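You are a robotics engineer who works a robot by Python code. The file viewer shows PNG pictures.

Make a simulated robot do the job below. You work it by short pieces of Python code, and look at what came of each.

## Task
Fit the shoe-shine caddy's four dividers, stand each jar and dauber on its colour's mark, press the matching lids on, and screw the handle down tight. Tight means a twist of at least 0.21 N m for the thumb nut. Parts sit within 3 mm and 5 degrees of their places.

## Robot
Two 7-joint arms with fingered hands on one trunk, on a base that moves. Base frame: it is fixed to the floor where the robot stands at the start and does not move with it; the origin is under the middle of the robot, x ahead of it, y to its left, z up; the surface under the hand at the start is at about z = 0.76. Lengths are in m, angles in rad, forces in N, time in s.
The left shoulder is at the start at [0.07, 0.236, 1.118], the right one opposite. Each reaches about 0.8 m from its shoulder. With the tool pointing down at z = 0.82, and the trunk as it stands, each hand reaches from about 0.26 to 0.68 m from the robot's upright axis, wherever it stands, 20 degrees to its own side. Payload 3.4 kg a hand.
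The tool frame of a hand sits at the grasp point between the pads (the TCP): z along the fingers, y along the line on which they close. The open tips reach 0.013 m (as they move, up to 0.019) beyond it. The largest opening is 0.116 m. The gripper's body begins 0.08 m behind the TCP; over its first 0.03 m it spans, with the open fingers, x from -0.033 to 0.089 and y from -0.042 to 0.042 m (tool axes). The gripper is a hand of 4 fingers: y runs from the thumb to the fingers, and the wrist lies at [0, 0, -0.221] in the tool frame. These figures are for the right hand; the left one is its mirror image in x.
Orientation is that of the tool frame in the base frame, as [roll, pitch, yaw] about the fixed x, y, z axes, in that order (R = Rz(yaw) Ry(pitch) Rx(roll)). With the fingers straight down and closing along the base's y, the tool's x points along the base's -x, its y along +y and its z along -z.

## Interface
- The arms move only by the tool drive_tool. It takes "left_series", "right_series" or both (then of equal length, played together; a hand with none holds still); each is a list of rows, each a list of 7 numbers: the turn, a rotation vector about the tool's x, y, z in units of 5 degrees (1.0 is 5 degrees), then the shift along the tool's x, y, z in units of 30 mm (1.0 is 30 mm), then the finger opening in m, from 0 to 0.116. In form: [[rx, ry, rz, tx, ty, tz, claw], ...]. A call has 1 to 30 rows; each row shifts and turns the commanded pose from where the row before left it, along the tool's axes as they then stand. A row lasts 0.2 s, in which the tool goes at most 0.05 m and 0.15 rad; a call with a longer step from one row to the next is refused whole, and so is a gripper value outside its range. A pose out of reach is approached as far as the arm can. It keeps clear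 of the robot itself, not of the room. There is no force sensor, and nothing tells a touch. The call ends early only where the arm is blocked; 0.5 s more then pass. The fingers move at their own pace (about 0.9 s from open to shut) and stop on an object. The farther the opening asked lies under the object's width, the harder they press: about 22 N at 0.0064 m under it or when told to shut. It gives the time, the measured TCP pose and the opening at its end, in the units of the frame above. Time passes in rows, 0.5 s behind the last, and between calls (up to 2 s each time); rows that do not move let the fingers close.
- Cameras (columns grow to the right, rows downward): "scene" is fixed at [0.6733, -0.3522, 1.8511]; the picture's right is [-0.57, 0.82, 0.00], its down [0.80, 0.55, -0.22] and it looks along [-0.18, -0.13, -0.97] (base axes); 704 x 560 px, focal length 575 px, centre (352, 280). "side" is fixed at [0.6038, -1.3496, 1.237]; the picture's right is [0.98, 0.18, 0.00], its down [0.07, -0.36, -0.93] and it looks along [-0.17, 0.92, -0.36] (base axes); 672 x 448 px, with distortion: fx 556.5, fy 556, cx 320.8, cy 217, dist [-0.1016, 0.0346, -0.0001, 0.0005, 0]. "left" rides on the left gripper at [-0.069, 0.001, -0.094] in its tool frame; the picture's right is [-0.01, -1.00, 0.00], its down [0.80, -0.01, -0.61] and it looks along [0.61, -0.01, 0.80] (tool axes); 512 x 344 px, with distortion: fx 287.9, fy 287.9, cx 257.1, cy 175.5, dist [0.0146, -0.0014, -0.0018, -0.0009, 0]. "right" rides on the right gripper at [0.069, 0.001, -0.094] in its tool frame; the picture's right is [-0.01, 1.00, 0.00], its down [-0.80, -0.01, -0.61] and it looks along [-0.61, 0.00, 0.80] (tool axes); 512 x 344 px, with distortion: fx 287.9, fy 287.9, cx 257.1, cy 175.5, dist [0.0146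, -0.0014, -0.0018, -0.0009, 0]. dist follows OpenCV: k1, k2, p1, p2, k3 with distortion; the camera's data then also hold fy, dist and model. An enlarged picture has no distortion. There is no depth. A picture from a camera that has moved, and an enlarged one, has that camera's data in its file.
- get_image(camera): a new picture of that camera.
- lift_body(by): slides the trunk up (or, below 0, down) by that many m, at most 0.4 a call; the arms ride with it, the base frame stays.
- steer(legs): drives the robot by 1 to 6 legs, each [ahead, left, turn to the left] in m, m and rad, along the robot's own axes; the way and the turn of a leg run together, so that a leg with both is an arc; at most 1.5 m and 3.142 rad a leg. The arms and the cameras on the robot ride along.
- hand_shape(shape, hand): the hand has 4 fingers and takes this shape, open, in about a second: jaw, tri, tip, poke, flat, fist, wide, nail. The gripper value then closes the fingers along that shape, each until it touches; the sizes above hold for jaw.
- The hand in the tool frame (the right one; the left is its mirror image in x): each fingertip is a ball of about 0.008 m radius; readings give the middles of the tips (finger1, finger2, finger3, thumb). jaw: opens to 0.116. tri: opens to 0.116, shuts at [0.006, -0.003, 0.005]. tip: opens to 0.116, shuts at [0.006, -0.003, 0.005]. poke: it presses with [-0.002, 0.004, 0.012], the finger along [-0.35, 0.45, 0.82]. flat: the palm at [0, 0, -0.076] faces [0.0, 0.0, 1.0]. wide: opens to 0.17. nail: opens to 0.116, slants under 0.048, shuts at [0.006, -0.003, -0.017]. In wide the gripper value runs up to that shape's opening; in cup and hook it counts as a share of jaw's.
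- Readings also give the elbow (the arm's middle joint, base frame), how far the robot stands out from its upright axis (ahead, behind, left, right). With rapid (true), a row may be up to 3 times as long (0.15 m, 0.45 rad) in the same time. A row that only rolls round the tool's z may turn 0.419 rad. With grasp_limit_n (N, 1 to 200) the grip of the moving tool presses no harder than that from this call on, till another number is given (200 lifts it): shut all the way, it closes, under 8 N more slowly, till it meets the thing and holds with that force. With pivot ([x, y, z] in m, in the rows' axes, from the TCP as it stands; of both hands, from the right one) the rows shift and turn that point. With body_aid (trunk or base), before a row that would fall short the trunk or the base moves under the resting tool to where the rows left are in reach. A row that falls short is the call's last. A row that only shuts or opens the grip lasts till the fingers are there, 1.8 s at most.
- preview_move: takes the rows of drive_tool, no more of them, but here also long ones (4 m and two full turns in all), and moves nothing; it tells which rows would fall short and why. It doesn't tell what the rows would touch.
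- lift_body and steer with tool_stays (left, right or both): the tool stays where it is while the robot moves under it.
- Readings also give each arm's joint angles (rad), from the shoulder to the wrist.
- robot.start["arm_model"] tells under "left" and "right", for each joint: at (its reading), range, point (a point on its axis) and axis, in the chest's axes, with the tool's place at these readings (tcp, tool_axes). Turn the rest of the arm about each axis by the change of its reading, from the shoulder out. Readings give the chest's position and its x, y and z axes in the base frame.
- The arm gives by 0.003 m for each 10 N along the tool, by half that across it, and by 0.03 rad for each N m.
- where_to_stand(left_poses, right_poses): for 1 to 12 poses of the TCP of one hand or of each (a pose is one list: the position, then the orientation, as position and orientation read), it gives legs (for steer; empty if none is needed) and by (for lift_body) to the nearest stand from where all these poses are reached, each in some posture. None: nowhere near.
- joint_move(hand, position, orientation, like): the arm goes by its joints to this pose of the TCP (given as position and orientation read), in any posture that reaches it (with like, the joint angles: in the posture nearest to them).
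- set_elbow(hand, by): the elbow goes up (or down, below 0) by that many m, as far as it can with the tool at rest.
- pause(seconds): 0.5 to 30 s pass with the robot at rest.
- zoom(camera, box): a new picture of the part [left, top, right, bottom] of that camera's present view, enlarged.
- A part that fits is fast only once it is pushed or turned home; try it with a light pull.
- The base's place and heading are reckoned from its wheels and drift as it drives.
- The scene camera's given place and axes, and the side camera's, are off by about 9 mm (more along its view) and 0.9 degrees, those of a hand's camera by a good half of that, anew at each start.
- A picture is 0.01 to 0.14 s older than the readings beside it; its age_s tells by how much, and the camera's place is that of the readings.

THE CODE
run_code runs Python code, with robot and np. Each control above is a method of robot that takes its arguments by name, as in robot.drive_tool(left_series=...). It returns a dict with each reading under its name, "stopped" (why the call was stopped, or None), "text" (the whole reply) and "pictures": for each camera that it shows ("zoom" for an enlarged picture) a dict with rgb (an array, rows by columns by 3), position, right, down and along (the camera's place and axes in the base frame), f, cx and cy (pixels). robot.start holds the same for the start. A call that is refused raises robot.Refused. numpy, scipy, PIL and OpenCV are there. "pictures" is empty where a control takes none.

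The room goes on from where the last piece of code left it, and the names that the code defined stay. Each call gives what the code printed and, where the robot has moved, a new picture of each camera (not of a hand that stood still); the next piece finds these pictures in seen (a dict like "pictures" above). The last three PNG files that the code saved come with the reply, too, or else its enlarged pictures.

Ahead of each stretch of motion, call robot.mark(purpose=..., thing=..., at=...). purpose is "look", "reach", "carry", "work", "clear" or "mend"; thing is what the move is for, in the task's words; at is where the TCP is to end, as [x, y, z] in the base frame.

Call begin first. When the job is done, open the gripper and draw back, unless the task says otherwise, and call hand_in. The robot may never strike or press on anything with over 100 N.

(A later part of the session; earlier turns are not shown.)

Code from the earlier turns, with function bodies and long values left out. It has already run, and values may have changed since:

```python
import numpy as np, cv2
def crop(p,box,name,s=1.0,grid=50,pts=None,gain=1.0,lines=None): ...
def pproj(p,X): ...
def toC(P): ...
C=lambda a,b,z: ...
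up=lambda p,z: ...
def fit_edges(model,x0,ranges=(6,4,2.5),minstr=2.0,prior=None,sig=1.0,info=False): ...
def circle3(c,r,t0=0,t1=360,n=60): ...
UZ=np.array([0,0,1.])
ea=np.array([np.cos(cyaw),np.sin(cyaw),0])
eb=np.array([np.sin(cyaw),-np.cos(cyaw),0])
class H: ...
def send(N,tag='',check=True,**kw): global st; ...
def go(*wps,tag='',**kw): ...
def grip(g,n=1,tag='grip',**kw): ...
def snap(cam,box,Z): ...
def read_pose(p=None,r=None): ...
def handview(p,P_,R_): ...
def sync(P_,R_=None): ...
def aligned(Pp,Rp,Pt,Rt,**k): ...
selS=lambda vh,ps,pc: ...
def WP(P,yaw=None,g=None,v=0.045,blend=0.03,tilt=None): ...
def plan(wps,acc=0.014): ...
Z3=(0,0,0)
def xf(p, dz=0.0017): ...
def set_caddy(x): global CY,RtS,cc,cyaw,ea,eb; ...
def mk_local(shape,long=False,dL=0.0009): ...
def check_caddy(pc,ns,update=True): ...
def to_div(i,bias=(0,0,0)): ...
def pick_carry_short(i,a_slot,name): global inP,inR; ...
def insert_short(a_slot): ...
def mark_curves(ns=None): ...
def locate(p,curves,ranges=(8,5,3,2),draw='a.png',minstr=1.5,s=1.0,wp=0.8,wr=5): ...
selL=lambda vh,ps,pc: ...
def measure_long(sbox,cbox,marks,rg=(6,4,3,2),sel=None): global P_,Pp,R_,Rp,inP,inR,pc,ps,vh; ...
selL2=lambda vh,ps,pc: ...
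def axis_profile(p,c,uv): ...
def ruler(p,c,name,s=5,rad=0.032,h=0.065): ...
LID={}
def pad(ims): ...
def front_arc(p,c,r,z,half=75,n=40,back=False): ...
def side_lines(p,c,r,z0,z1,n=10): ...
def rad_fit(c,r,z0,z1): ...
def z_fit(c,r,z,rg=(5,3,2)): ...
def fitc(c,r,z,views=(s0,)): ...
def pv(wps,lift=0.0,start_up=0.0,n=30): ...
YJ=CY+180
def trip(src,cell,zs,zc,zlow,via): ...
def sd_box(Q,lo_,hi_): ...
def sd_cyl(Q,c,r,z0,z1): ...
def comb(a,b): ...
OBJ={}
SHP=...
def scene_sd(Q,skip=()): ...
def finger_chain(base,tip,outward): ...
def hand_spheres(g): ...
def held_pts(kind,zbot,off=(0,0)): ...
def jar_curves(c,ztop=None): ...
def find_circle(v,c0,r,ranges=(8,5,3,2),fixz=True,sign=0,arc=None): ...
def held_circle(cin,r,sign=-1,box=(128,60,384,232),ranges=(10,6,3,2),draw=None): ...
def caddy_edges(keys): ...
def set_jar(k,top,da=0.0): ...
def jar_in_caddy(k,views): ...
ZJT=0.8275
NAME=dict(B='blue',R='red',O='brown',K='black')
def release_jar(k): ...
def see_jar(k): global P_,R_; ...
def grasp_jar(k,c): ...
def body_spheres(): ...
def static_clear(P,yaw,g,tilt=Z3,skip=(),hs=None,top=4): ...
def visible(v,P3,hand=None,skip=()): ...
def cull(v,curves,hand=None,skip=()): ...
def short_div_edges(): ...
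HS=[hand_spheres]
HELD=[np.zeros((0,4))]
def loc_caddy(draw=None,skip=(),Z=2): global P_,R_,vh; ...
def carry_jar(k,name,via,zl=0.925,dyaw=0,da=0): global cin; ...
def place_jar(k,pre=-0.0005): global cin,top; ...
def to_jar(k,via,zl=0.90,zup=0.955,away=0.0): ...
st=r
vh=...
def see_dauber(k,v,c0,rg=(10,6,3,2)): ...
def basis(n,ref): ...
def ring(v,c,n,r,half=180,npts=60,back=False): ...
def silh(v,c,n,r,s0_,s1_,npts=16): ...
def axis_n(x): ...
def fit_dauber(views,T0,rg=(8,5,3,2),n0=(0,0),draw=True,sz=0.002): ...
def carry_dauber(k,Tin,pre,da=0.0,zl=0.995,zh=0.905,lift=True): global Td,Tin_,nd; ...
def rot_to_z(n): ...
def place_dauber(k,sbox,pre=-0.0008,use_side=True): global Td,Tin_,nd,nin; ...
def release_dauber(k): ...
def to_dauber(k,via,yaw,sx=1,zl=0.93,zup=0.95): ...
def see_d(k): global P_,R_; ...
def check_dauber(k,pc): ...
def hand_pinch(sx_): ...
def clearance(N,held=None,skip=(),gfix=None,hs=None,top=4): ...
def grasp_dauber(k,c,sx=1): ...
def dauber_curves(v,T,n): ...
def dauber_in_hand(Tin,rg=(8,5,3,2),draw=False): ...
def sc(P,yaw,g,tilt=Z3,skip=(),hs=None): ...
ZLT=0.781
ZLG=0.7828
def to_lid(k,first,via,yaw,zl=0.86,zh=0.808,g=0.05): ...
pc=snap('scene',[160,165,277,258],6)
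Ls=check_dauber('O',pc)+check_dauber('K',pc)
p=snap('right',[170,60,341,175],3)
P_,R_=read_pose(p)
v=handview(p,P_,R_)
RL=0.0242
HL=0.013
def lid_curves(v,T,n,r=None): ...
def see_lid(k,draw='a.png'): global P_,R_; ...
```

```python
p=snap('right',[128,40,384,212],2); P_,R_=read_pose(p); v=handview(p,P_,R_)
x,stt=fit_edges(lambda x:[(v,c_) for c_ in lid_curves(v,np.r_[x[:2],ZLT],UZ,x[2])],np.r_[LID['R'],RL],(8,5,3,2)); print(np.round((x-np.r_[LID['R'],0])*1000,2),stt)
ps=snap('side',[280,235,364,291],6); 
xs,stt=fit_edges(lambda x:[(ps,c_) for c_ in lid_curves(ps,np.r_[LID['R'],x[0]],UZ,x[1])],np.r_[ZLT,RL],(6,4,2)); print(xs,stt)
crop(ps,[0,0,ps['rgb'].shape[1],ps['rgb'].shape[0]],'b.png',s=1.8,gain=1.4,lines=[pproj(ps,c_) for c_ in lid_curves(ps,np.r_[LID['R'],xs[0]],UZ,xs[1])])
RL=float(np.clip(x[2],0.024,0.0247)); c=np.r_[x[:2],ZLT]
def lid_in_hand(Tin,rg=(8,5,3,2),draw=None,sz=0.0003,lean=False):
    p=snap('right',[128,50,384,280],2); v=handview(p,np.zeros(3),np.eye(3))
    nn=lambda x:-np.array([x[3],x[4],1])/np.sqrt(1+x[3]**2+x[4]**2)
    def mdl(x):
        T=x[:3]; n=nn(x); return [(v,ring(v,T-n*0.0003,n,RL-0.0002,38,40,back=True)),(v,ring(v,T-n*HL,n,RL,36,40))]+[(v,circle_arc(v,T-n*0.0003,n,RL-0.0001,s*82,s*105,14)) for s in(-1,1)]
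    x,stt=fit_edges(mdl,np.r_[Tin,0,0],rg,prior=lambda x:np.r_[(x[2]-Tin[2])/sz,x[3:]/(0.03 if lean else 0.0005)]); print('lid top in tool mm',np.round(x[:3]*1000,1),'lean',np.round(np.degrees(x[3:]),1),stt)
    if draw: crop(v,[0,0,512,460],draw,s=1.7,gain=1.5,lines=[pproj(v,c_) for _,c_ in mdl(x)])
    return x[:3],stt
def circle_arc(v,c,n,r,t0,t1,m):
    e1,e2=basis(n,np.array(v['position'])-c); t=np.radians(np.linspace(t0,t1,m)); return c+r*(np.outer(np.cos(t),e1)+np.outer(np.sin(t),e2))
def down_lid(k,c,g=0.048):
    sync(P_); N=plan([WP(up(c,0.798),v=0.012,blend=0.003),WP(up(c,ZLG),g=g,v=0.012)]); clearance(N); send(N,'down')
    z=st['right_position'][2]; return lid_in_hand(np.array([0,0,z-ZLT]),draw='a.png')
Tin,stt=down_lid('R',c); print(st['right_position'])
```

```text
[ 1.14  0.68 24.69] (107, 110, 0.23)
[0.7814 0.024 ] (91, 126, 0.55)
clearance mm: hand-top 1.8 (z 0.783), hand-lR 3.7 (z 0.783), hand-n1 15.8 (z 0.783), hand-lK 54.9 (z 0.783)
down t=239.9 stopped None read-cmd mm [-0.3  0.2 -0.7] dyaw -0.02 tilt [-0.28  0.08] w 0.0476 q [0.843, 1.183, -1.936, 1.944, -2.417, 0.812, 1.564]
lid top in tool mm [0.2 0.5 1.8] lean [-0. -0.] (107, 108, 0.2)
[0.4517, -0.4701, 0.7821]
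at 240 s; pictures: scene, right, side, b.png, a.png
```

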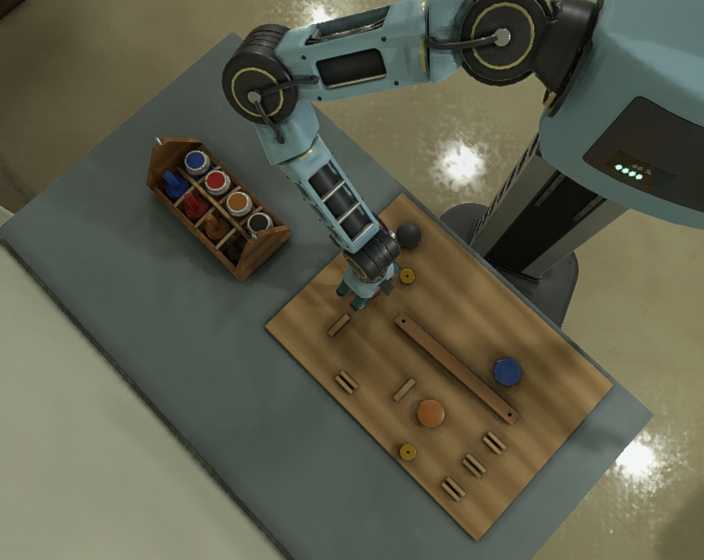

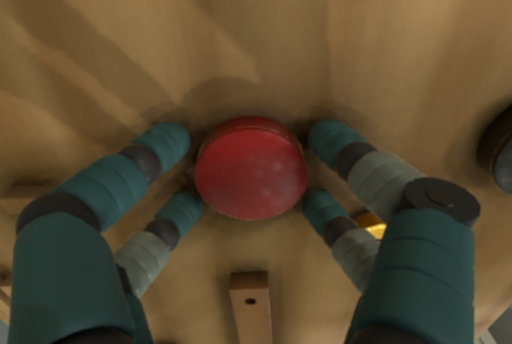

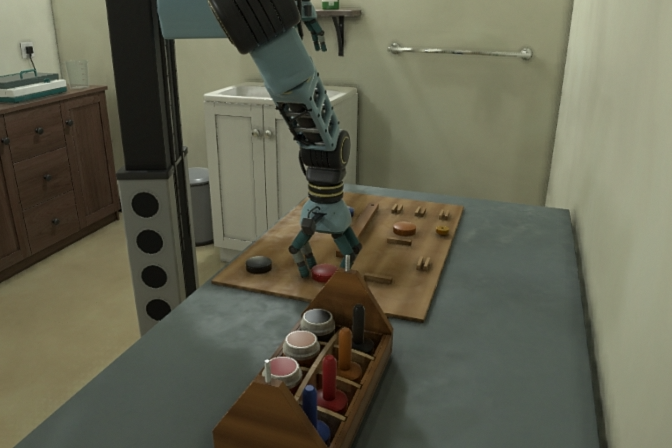

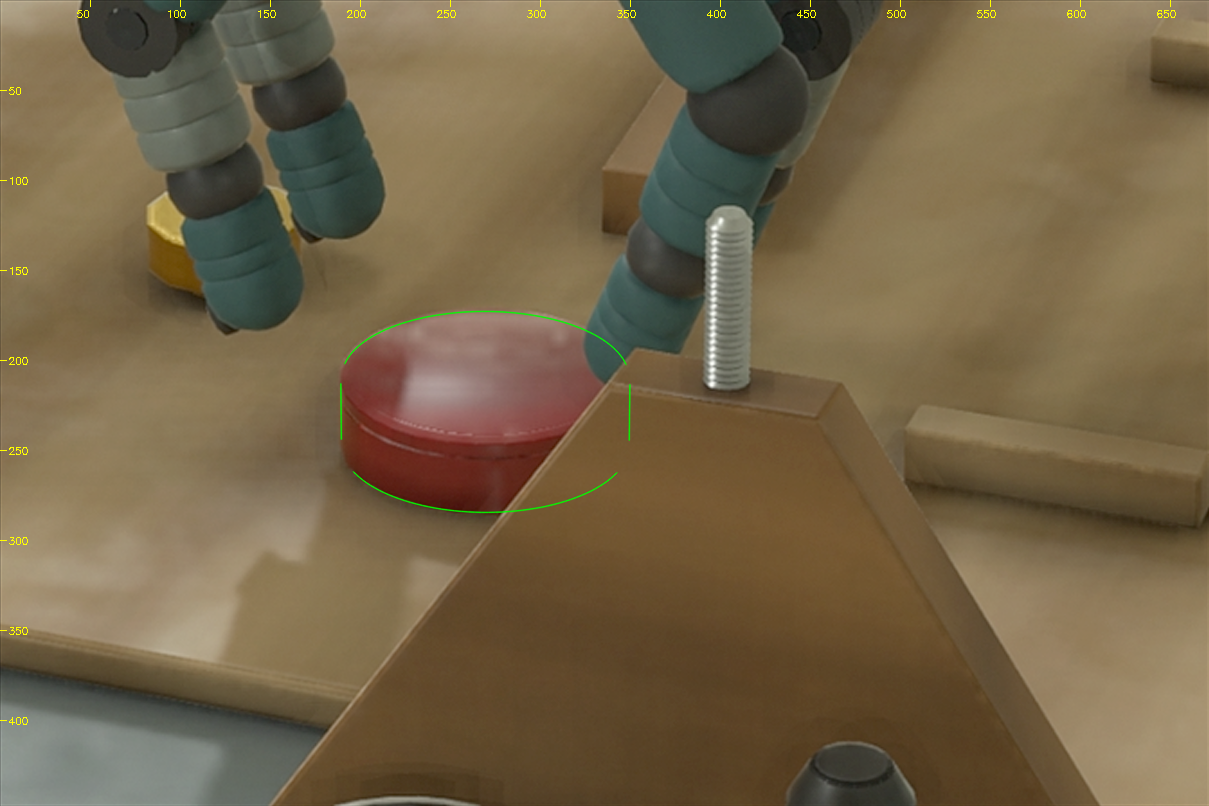

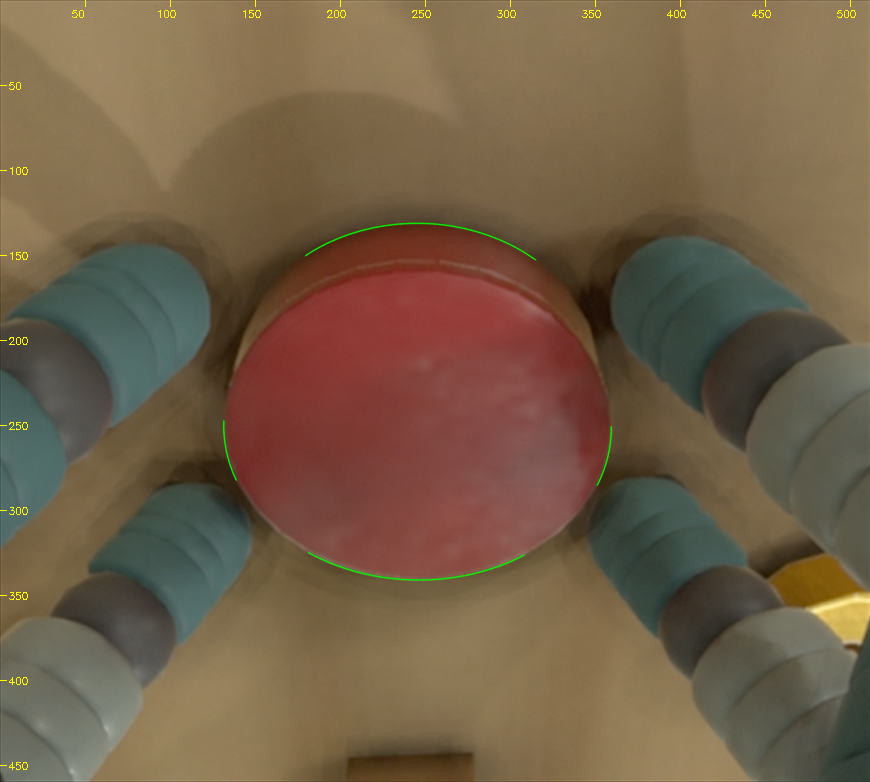

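```python
RL=0.0245; SHP['l']=[(0.0245,0,0.0133)]
def carry_lid(k,Tin,pre,dyaw=0,da=0.0,zl=0.945,zh=0.856,F=22):
    global Tin_
    r=grip(0.0,tag='close',grasp_limit_n=F); print(r['right_fingertips'])
    tgt=up(OBJ['j'+k],zh)+ea*da
    robot.mark(purpose='carry',thing=NAME[k]+' lid',at=[float(tgt[0]),float(tgt[1]),0.832])
    go(WP(H.P+[0,0,0.015],v=0.012),tag='lift')
    T2,stt=lid_in_hand(Tin,lean=False); assert stt[0]>70 and stt[2]<0.8 and np.abs(T2[:2]).max()<0.003 and abs(T2[2]-Tin[2])<0.002,'lid not held'
    Tin_=T2; OBJ.pop('l'+k,None)
    N=plan(pre()+[WP(up(tgt,zl),YJ+dyaw,blend=0.03),WP(up(tgt,0.89),v=0.03,blend=0.005),WP(tgt,v=0.02)])
    m=clearance(N,held_pts('l',0.0133+T2[2],T2[:2]),gfix=0.033); assert m>0.001
    HELD[0]=np.array([[0.014*np.cos(a),0.014*np.sin(a),0.008,0.0115] for a in np.linspace(0,2*np.pi,10,endpoint=False)]+[[0,0,0.008,0.011]]); send(N,'carry')
carry_lid('R',Tin,lambda:[WP(up(H.P,0.86),blend=0.04),WP(C(0.2,-0.03,0.945),blend=0.05)],da=0.0,zh=0.866)
loc_caddy(draw='a.png'); Tin_,_=lid_in_hand(Tin_,lean=True); T=P_+R_@Tin_; print('lid top',toC(T))
ps=snap('side',[235,320,347,395],6); crop(ps,[0,0,ps['rgb'].shape[1],ps['rgb'].shape[0]],'b.png',s=1.5,gain=1.4,lines=[pproj(ps,c_) for c_ in lid_curves(ps,T,UZ)+[circle3(up(OBJ['jR'],ZJT),0.0205)]])
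```

```text
close t=241.1 stopped None read-cmd mm [-0.6 -0.  -1. ] dyaw -0.02 tilt [-0.28  0.08] w 0.0313 q [0.843, 1.183, -1.936, 1.944, -2.419, 0.812, 1.566]
[[0.0192, 0.023, 0.0038], [-0.0182, 0.0209, 0.0034], [-0.0188, -0.022, 0.0035], [0.0198, -0.0201, 0.0025]]
lift t=242.0 stopped None read-cmd mm [ 0.2 -0.  -0.6] dyaw -0.14 tilt [-0.28  0.08] w 0.0311 q [0.86, 1.223, -1.925, 1.997, -2.403, 0.84, 1.55]
lid top in tool mm [ 0.3  0.1 -0.5] lean [-0.  0.] (108, 108, 0.3)
Traceback (most recent call last):
  File "code102", line 13, in <module>
    carry_lid('R',Tin,lambda:[WP(up(H.P,0.86),blend=0.04),WP(C(0.2,-0.03,0.945),blend=0.05)],da=0.0,zh=0.866)
    ~~~~~~~~~^^^^^^^^^^^^^^^^^^^^^^^^^^^^^^^^^^^^^^^^^^^^^^^^^^^^^^^^^^^^^^^^^^^^^^^^^^^^^^^^^^^^^^^^^^^^^^^^
  File "code102", line 8, in carry_lid
    T2,stt=lid_in_hand(Tin,lean=False); assert stt[0]>70 and stt[2]<0.8 and np.abs(T2[:2]).max()<0.003 and abs(T2[2]-Tin[2])<0.002,'lid not held'
                                               ^^^^^^^^^^^^^^^^^^^^^^^^^^^^^^^^^^^^^^^^^^^^^^^^^^^^^^^^^^^^^^^^^^^^^^^^^^^^^^^^^^^
AssertionError: lid not held
at 242 s; pictures: scene, right, side, 1023_zoom.png, 1024_zoom.png
```

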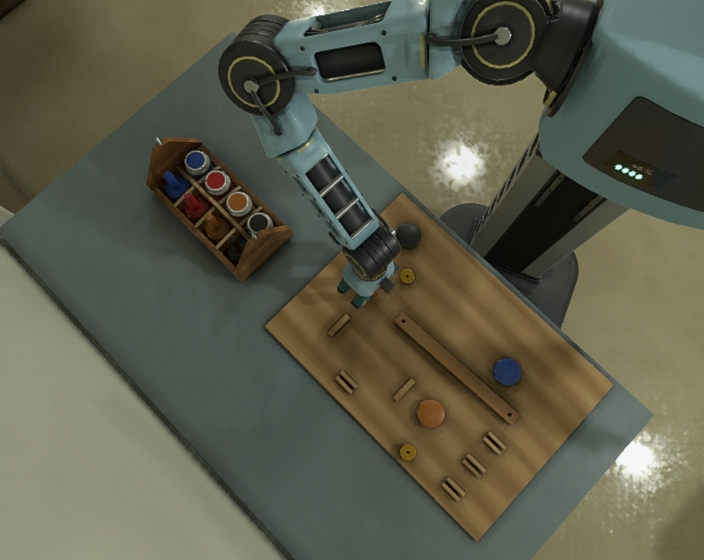

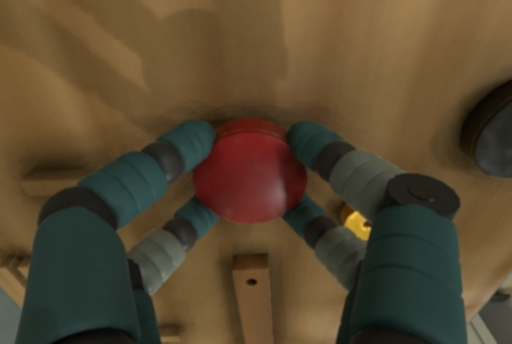

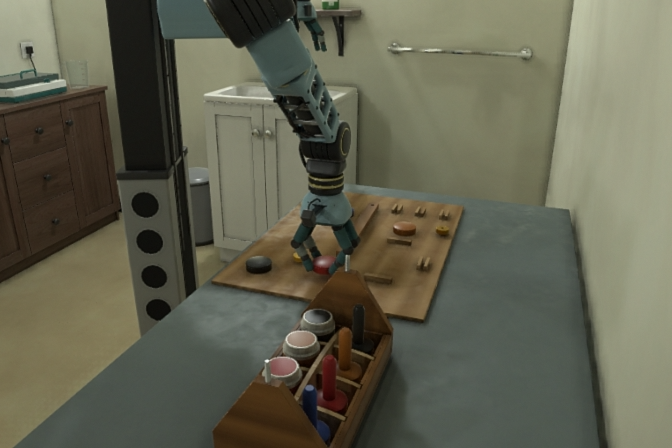

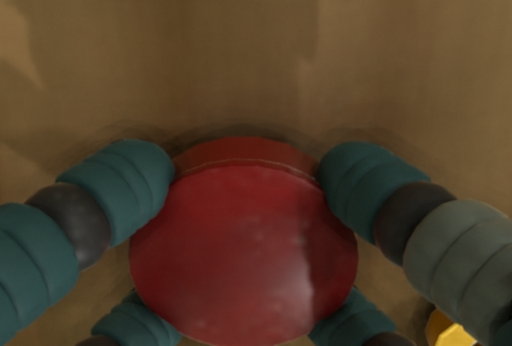

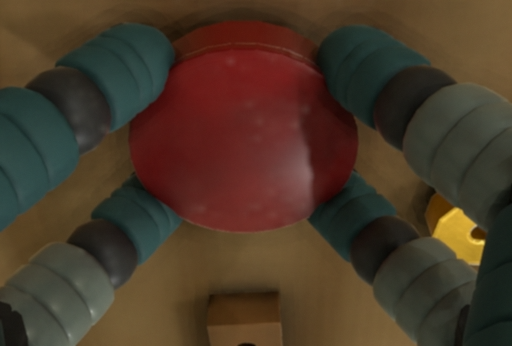

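```python
def carry_lid(k,Tin,pre,dyaw=0,da=0.0,zl=0.945,zh=0.866,F=22,grasp=True):
    global Tin_
    tgt=up(OBJ['j'+k],zh)+ea*da
    if grasp:
        r=grip(0.0,tag='close',grasp_limit_n=F); print(r['right_fingertips'])
        robot.mark(purpose='carry',thing=NAME[k]+' lid',at=[float(tgt[0]),float(tgt[1]),0.830])
        go(WP(H.P+[0,0,0.015],v=0.012),tag='lift')
    T2,stt=lid_in_hand(np.array([Tin[0],Tin[1],0.0]),sz=0.001); assert stt[0]>70 and stt[2]<0.8 and np.abs(T2).max()<0.004,'lid not held'
    Tin_=T2; OBJ.pop('l'+k,None)
    N=plan(pre()+[WP(up(tgt,zl),YJ+dyaw,blend=0.03),WP(up(tgt,0.895),v=0.03,blend=0.005),WP(tgt,v=0.02)])
    m=clearance(N,held_pts('l',0.0133+T2[2],T2[:2]),gfix=0.03); assert m>0.001
    HELD[0]=np.array([[0.014*np.cos(a),0.014*np.sin(a),0.006,0.0115] for a in np.linspace(0,2*np.pi,10,endpoint=False)]+[[0,0,0.006,0.011]]); send(N,'carry')
carry_lid('R',Tin,lambda:[WP(up(H.P,0.86),blend=0.04),WP(C(0.2,-0.03,0.945),blend=0.05)],grasp=False)
loc_caddy(draw='a.png'); Tin_,_=lid_in_hand(Tin_,lean=True,sz=0.001); T=P_+R_@Tin_; print('lid top',toC(T))
ps=snap('side',[235,320,347,395],6); crop(ps,[0,0,ps['rgb'].shape[1],ps['rgb'].shape[0]],'b.png',s=1.5,gain=1.4,lines=[pproj(ps,c_) for c_ in lid_curves(ps,T,UZ)+[circle3(up(OBJ['jR'],ZJT),0.0205)]])
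```

```text
lid top in tool mm [ 0.3  0.1 -0.5] lean [-0.  0.] (108, 108, 0.32)
clearance mm: hand-top 20.8 (z 0.802), hand-stud 23.3 (z 0.945), hand-dR 23.7 (z 0.866), held-stud 23.8 (z 0.945)
carry t=247.0 stopped None read-cmd mm [-0.3 -0.8  0.8] dyaw -0.02 tilt [-0.28  0.08] w 0.0306 q [1.192, 1.766, -2.14, 1.393, -1.23, 0.674, -0.169]
locate (351, 357, 0.34) vs read mm [-0.6  0.2  0.6] | true-cmd mm [-0.1  0.2  1.1] dyaw -0.05 tilt [-0.25  0.01]
lid top in tool mm [ 1.6 -0.2 -2.2] lean [-3.1 -0.1] (84, 108, 0.29)
lid top [-0.0316 -0.0304  0.8693]
at 247 s; pictures: scene, right, side, a.png, b.png
```

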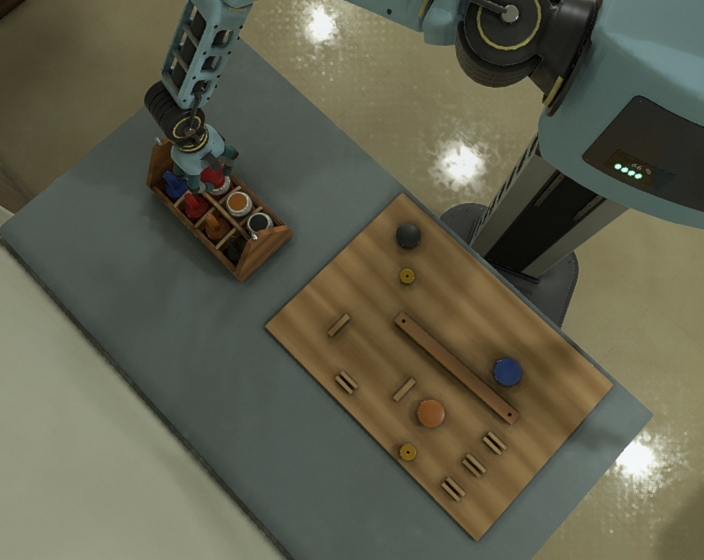

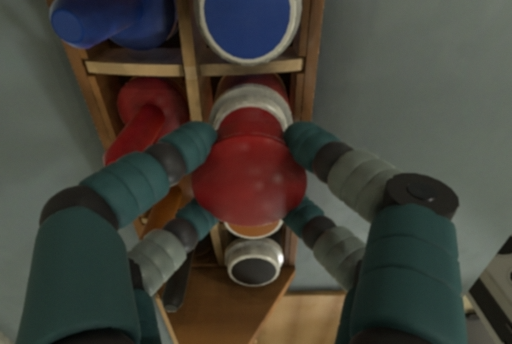

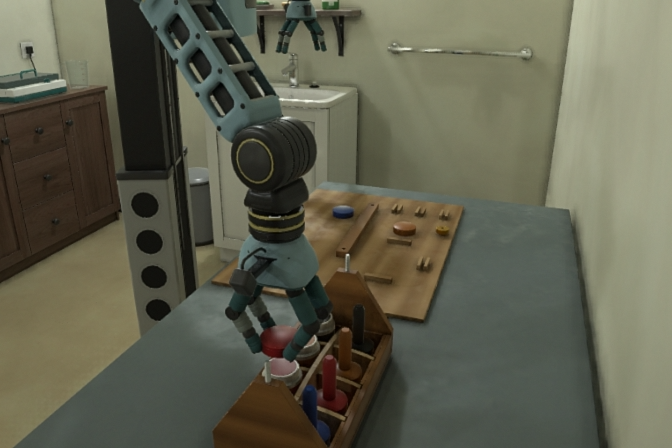

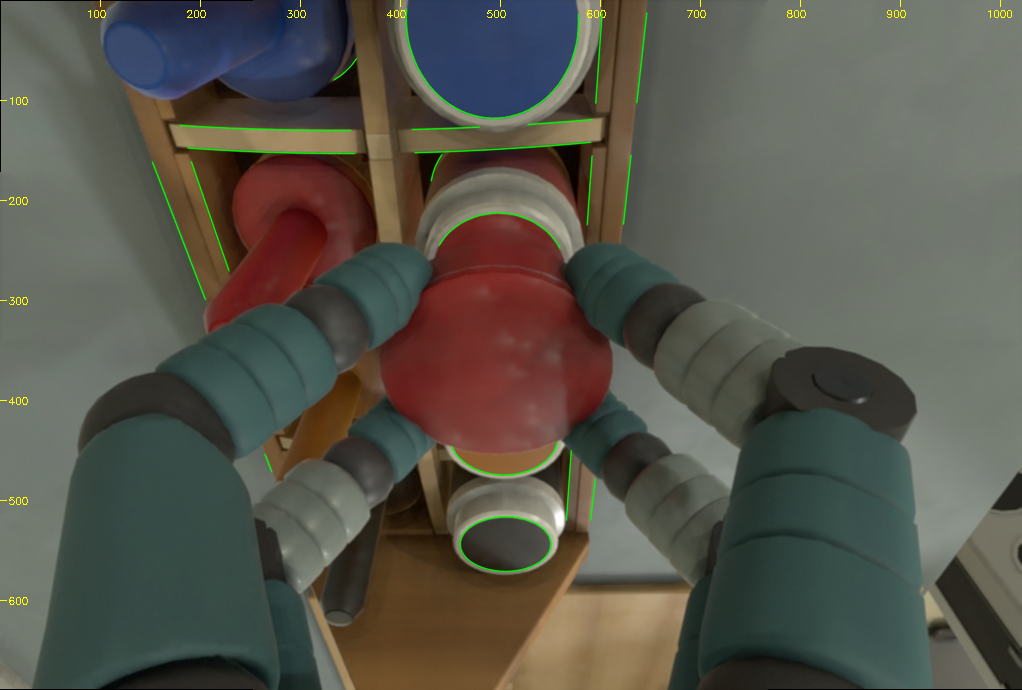

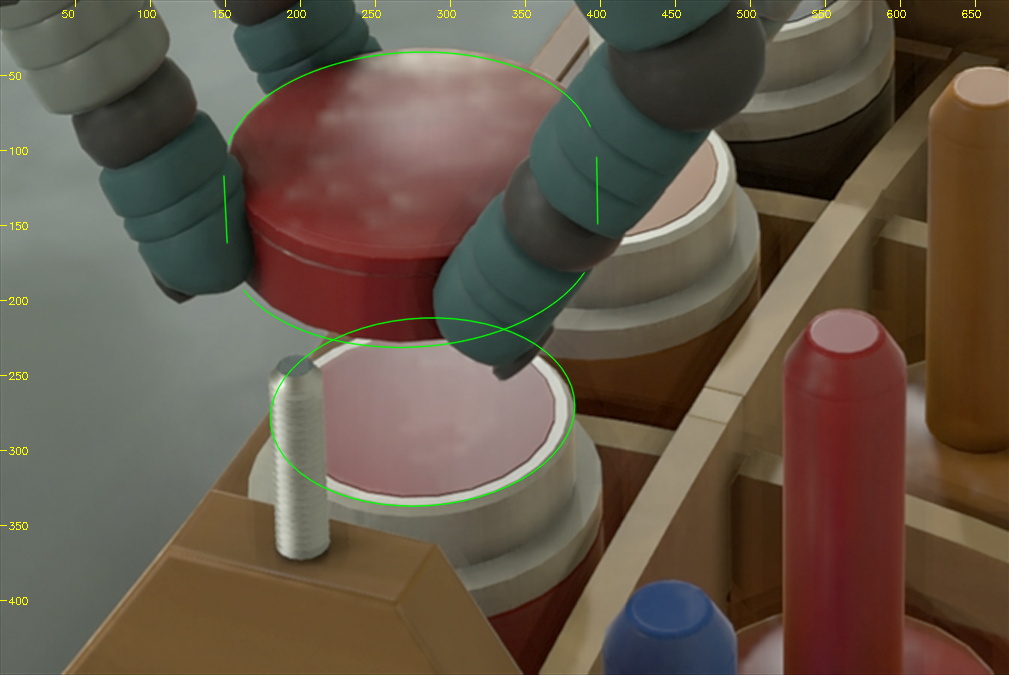

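```python
def lid_curves2(v,T,n):
    if v['cam']=='right':
        return [ring(v,T-n*0.0003,n,RL-0.0002,38,40,back=True),ring(v,T-n*HL,n,RL,30,30),ring(v,T-n*0.0002,n,RL-0.0004,36,40)]+[circle_arc(v,T-n*0.0003,n,RL-0.0001,s*82,s*105,14) for s in(-1,1)]
    return [ring(v,T-n*0.0003,n,RL-0.0002,70,60,back=True),ring(v,T-n*HL,n,RL,45,40),ring(v,T-n*0.003,n,RL,45,40)]
def fit_lid(views,T0,n0=(0,0),rg=(7,5,3,2),sl=0.05,draw=True):
    mdl=lambda x:[(v,c_) for v in views for c_ in lid_curves2(v,x[:3],axis_n(x[3:]))]
    x,stt=fit_edges(mdl,np.r_[T0,n0],rg,prior=lambda x:np.r_[(x[2]-T0[2])/0.003,(x[3:]-n0)/sl]); n=axis_n(x[3:])
    print('lid top mm',np.round(toC(x[:3])*1000,1),'lean a,b deg',np.round(np.degrees([n@ea,n@eb]),1),'in tool',np.round(R_.T@(x[:3]-P_)*1000,1),stt)
    if draw:
        for v,nm in zip(views,('a.png','b.png','c.png')):
            bx=[330,170,670,490] if v['cam']=='right' else [0,0,v['rgb'].shape[1],v['rgb'].shape[0]]
            crop(v,bx,nm,s=2.2 if v['cam']=='right' else 1.4,gain=1.6,grid=100,lines=[pproj(v,c_) for c_ in lid_curves2(v,x[:3],n)])
    return x[:3],n,stt
Tl,nl,stt=fit_lid([vh,ps],T)
cj=jar_in_caddy('R',[vh]); print(toC(OBJ['jR']))
```

```text
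lid top mm [-31.8 -30.4 870.1] lean a,b deg [-0.5 -1.5] in tool [ 1.8 -0.2 -3. ] (213, 278, 0.5)
jar R off mark mm [-0.  -0.4  0. ] (42, 80, 0.18)
[-0.0302 -0.0304  0.7709]
at 247 s; pictures: a.png, b.png
```

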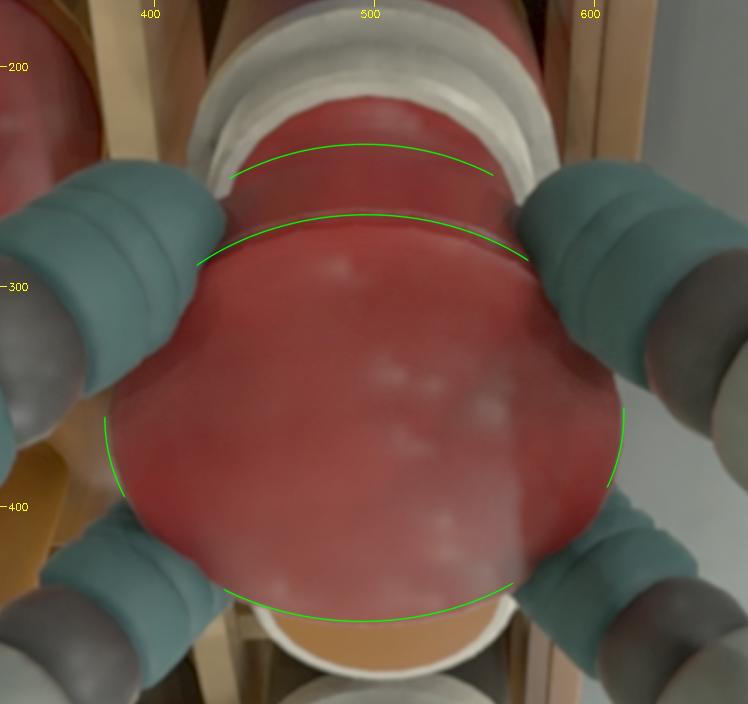

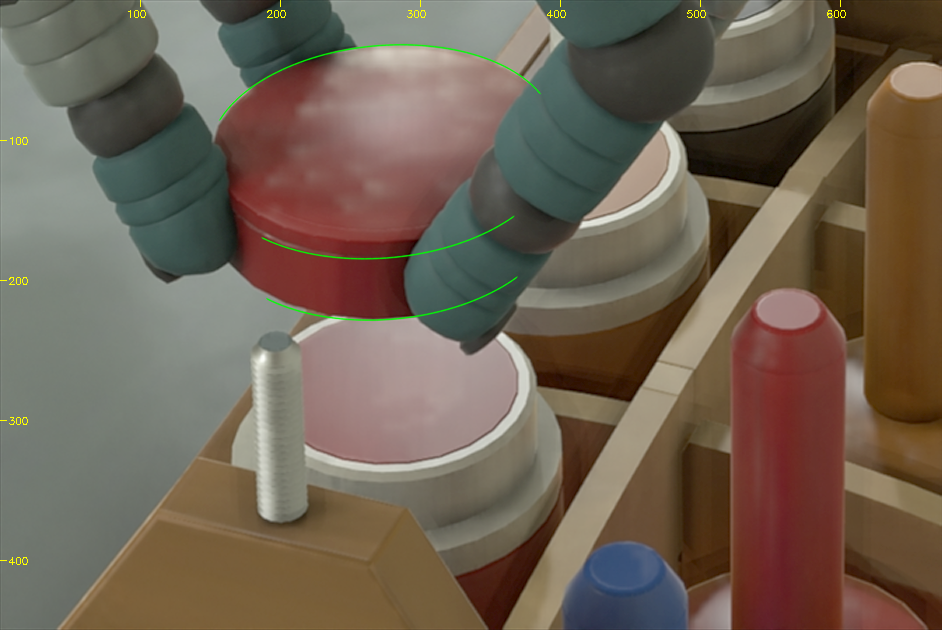

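```python
def lid_curves2(v,T,n):
    if v['cam']=='right':
        return [ring(v,T-n*0.0003,n,RL-0.0002,38,40,back=True),ring(v,T-n*HL,n,RL,30,30),ring(v,T-n*0.003,n,RL,34,40)]+[circle_arc(v,T-n*0.0003,n,RL-0.0001,s*82,s*105,14) for s in(-1,1)]
    return [ring(v,T-n*0.0003,n,RL-0.0002,70,60,back=True),ring(v,T-n*HL,n,RL,45,40),ring(v,T-n*0.003,n,RL,45,40)]
for RL in (0.0241,0.0245,0.0243):
    Tl,nl,stt=fit_lid([vh,ps],T)
print(st['right_fingertips'])
```

```text
lid top mm [-30.7 -30.6 869.5] lean a,b deg [-0.8 -0.7] in tool [ 0.7 -0.1 -2.5] (229, 278, 0.46)
lid top mm [-30.3 -30.4 869.3] lean a,b deg [ 0.3 -0.3] in tool [ 0.3 -0.2 -2.2] (232, 278, 0.27)
lid top mm [-30.6 -30.4 869.5] lean a,b deg [-0.1 -0.5] in tool [ 0.6 -0.2 -2.5] (231, 278, 0.35)
[[0.0194, 0.0215, 0.0043], [-0.0187, 0.02, 0.0043], [-0.0187, -0.0207, 0.0028], [0.0191, -0.0198, 0.0032]]
at 247 s; pictures: a.png, b.png
```

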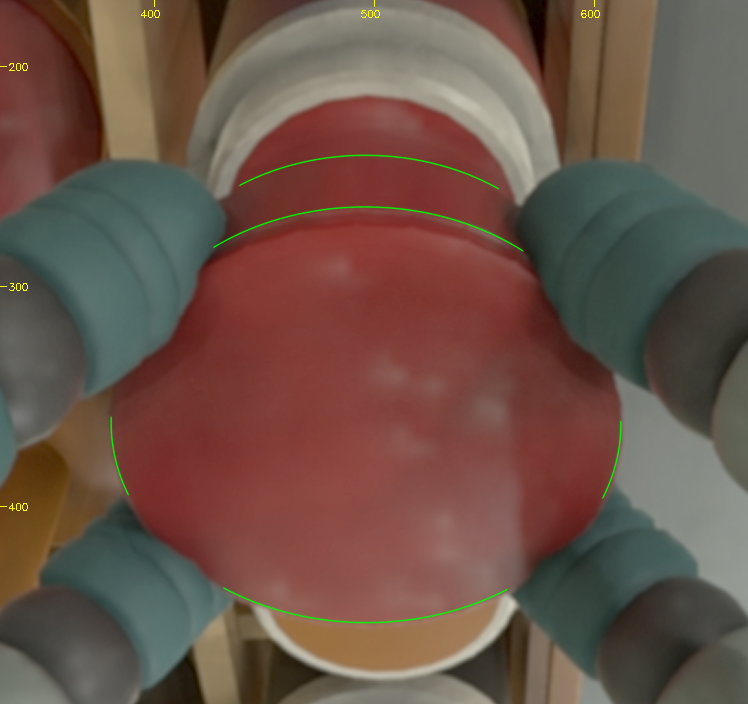

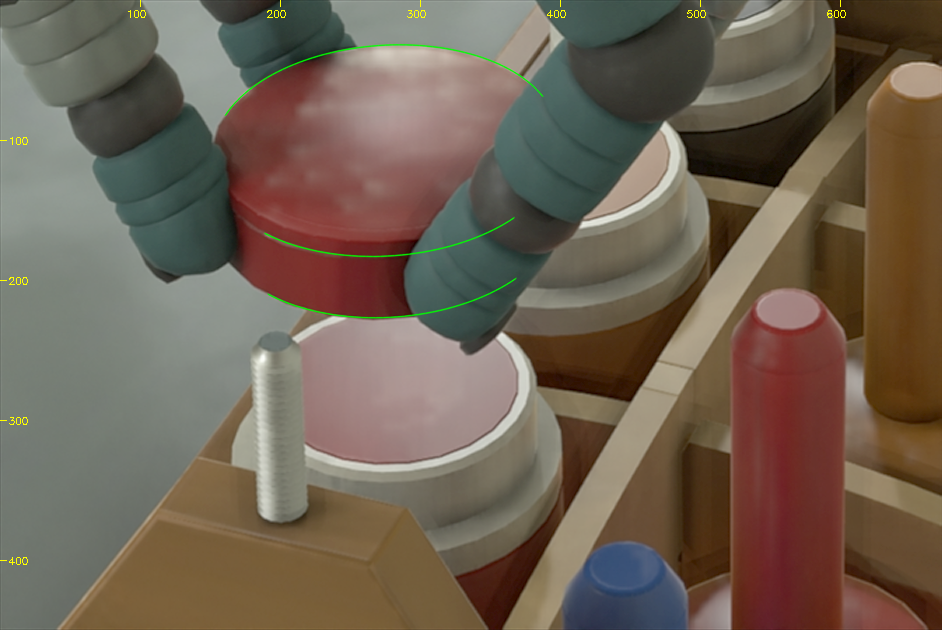

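```python
RL=0.0245
def meas_lid(k,sbox,T0=None,draw=True,use_side=True):
    global Tl,nl,Tin_,ps
    loc_caddy(); vs=[vh]
    if use_side: ps=snap('side',sbox,6); vs.append(ps)
    Tl,nl,stt=fit_lid(vs,P_+R_@Tin_ if T0 is None else T0,draw=draw,sl=0.03); Tin_=R_.T@(Tl-P_); return stt
def lower_lid(k,z=0.8432,pre=-0.0006,F=14):
    sync(P_); tgt=up(OBJ['j'+k],z)+ea*pre; Rr=rot_to_z(nl) if np.degrees(np.arccos(nl[2]))>1.0 else np.eye(3)
    N=plan([aligned(Tl,np.eye(3),up(tgt,Tl[2]-0.006),Rr,v=0.008,blend=0.002),aligned(Tl,np.eye(3),tgt,Rr,v=0.012)])
    m=clearance(N,held_pts('l',0.0133+Tin_[2],Tin_[:2]),gfix=0.03,skip=('j'+k,)); assert m>0.0005; send(N,'lower',grasp_limit_n=F)
Tl,nl,stt=fit_lid([vh,ps],T,draw=False); Tin_=R_.T@(Tl-P_)
lower_lid('R'); meas_lid('R',[235,335,347,410]); print(st['right_fingertips'])
```

```text
lid top mm [-30.3 -30.4 869.3] lean a,b deg [ 0.3 -0.3] in tool [ 0.3 -0.2 -2.2] (232, 278, 0.27)
clearance mm: hand-dR 12.8 (z 0.841), hand-longdiv 13.6 (z 0.841), held-jB 14.3 (z 0.841), held-longdiv 16.1 (z 0.841)
lower t=248.2 stopped None read-cmd mm [-0.1  1.  -1.1] dyaw -0.14 tilt [-0.28  0.08] w 0.0309 q [1.173, 1.667, -2.236, 1.309, -1.089, 0.585, -0.241]
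locate (370, 376, 0.33) vs read mm [-0.8  0.3  0.6] | true-cmd mm [-0.   0.7  0.1] dyaw -0.10 tilt [-0.28  0.01]
lid top mm [-29.4 -30.4 842.8] lean a,b deg [0.5 0.1] in tool [-0.4 -0.4 -1.7] (232, 278, 0.45)
[[0.0194, 0.0215, 0.0043], [-0.0187, 0.02, 0.0043], [-0.0182, -0.0218, 0.0035], [0.019, -0.0215, 0.0037]]
at 248 s; pictures: scene, right, side, a.png, b.png
```

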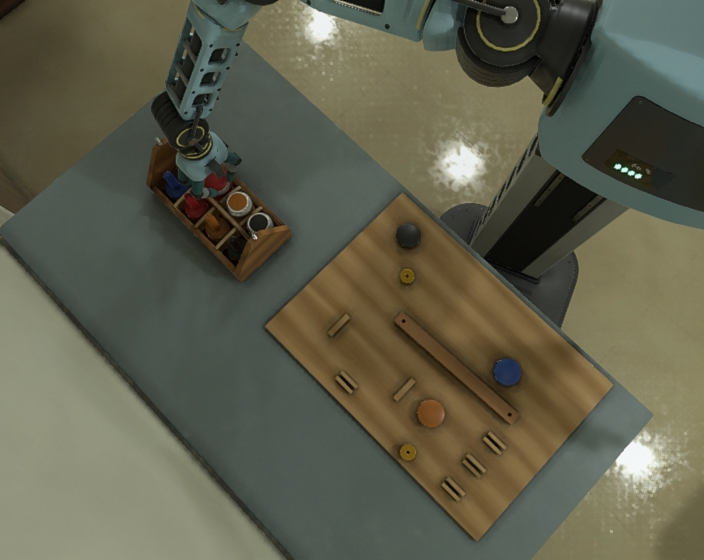

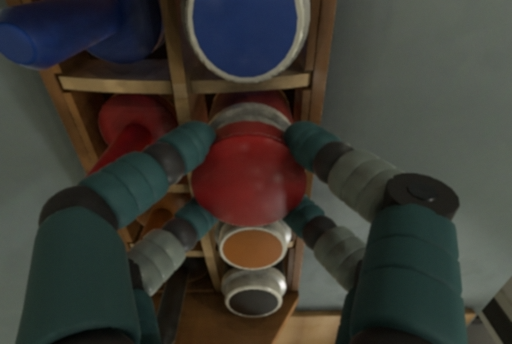

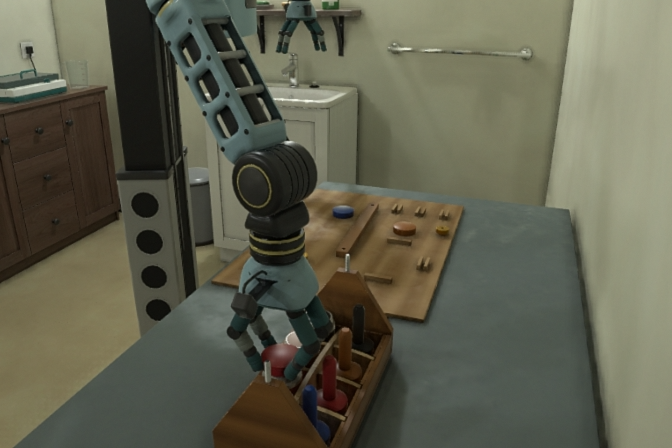

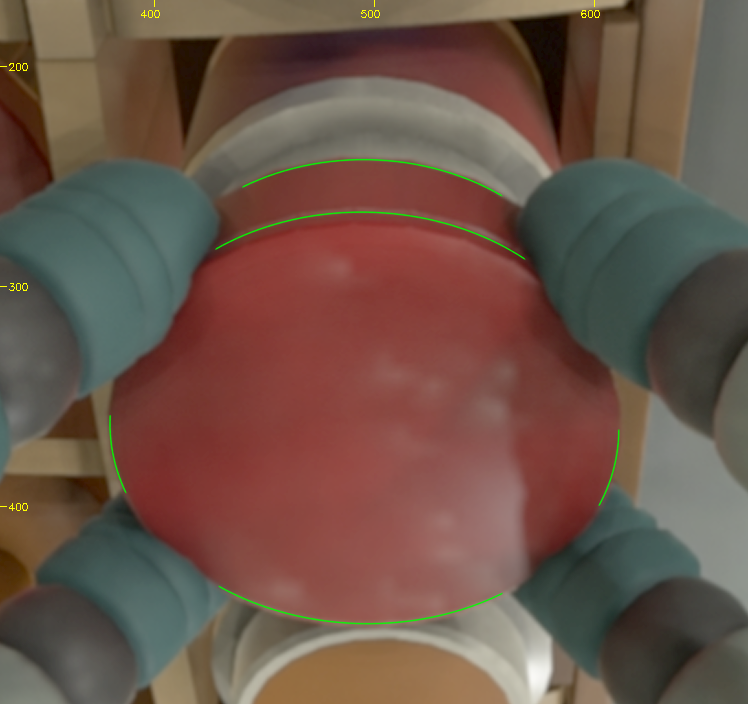

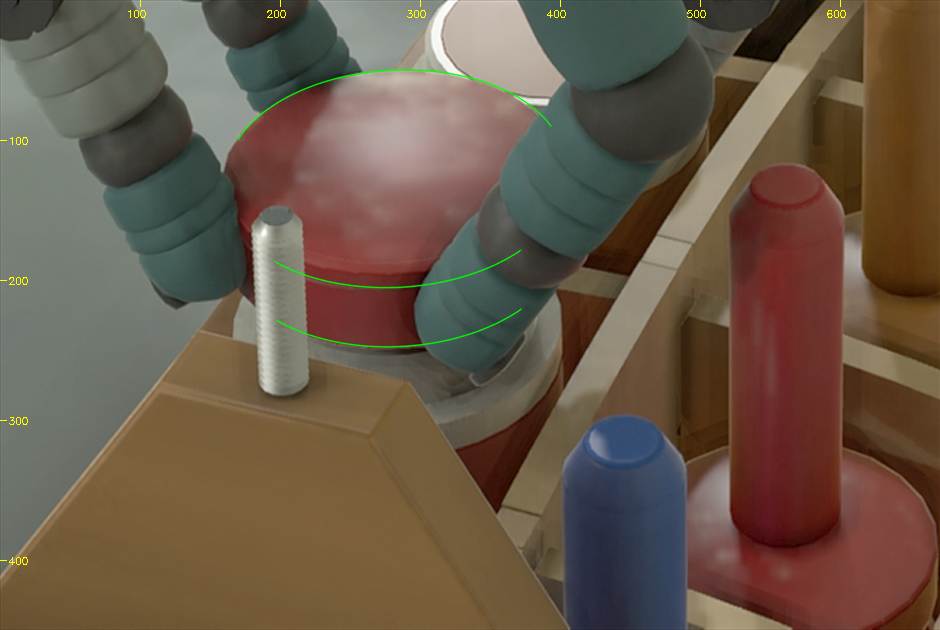

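```python
dP=up(OBJ['jR'],0.8285)-Tl; dP[:2]*=0.7
robot.mark(purpose='work',thing='red lid',at=[float(v) for v in H.P+dP])
go(WP(H.P+[dP[0],dP[1],-0.0015],v=0.003,blend=0),WP(H.P+dP,v=0.004),tag='on',grasp_limit_n=18)
meas_lid('R',[235,340,347,415]); print(st['right_fingertips'])
```

```text
on t=249.6 stopped None read-cmd mm [-0.3  0.3  0.1] dyaw -0.02 tilt [-0.29  0.02] w 0.0309 q [1.15, 1.604, -2.285, 1.255, -0.97, 0.539, -0.311]
locate (369, 407, 0.27) vs read mm [-0.4  0.3 -0.2] | true-cmd mm [-0.4  0.5  1.3] dyaw -0.06 tilt [-0.27 -0.01]
lid top mm [-30.7 -30.8 830.3] lean a,b deg [-0.4 -0. ] in tool [-0.  -0.5 -2.3] (232, 278, 0.41)
[[0.0184, 0.0212, 0.0026], [-0.0187, 0.02, 0.0043], [-0.0192, -0.0214, 0.0035], [0.019, -0.0215, 0.0037]]
at 250 s; pictures: scene, right, side, a.png, b.png
```

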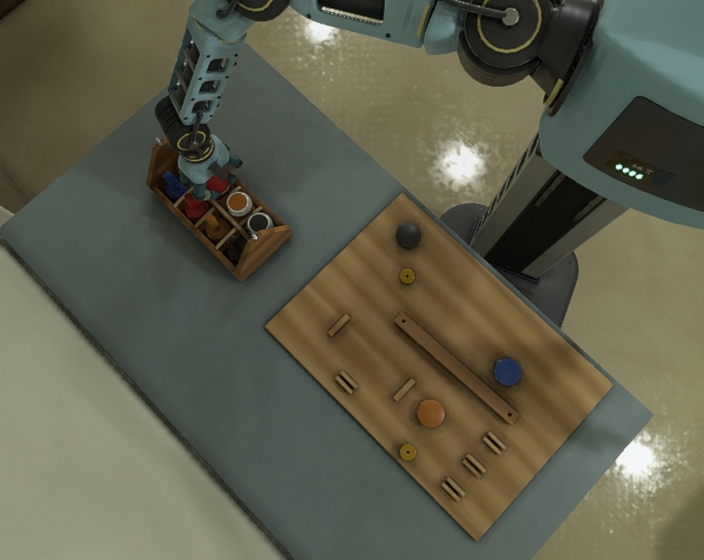

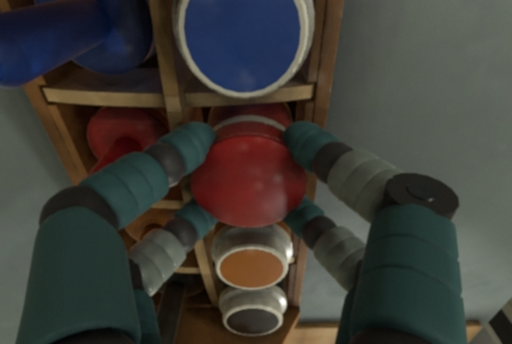

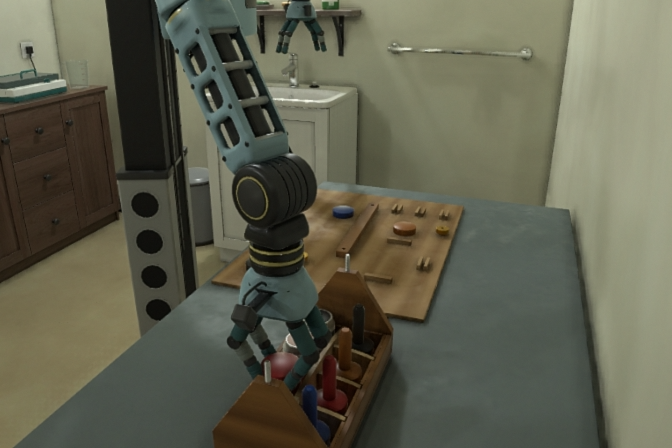

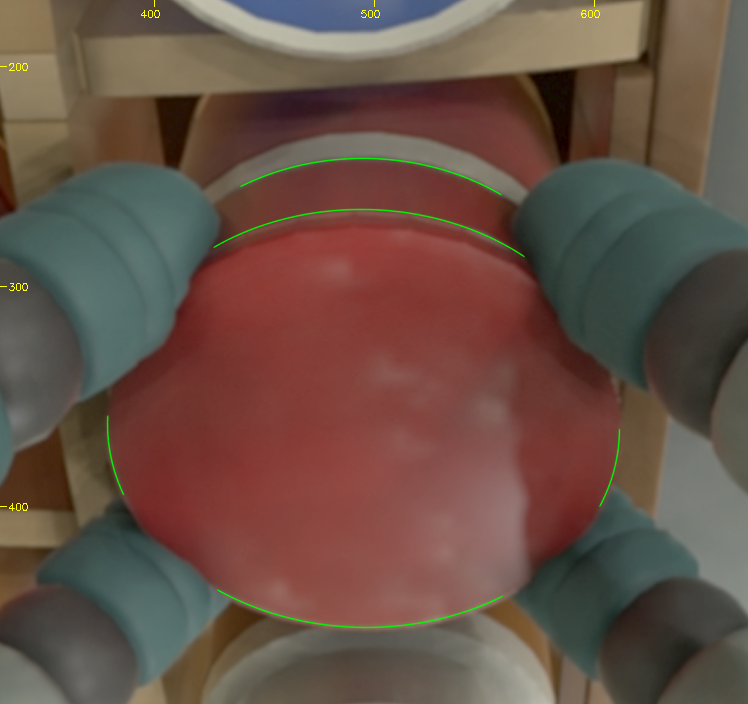

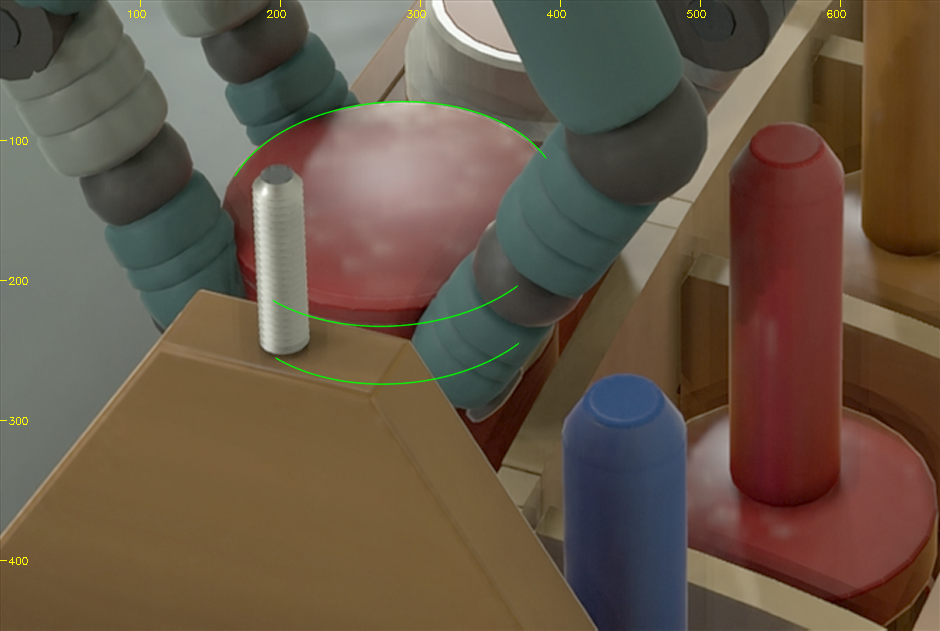

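```python
Z0=H.P[2]+0.0013
go(WP(H.P+[0,0,-0.0045],v=0.002),tag='press',grasp_limit_n=22)
meas_lid('R',[235,340,347,415]); print(st['right_fingertips'],'force ~',round((P_[2]-H.P[2])/0.0003,1))
```

```text
press t=250.8 stopped None read-cmd mm [-1.   0.8  4.8] dyaw 0.09 tilt [-0.38 -0.2 ] w 0.0313 q [1.145, 1.595, -2.29, 1.244, -0.949, 0.532, -0.325]
locate (371, 434, 0.3) vs read mm [0.2 0.6 0.4] | true-cmd mm [-0.6  0.7  5.1] dyaw 0.02 tilt [-0.38 -0.25]
lid top mm [-30.8 -30.7 830.5] lean a,b deg [-0.1 -0.4] in tool [ 0.2 -0.7 -3.2] (233, 278, 0.51)
[[0.0184, 0.0212, 0.0026], [-0.0192, 0.0204, 0.0033], [-0.0188, -0.021, 0.0031], [0.019, -0.0215, 0.0037]] force ~ 17.0
at 251 s; pictures: scene, side, a.png, b.png
```

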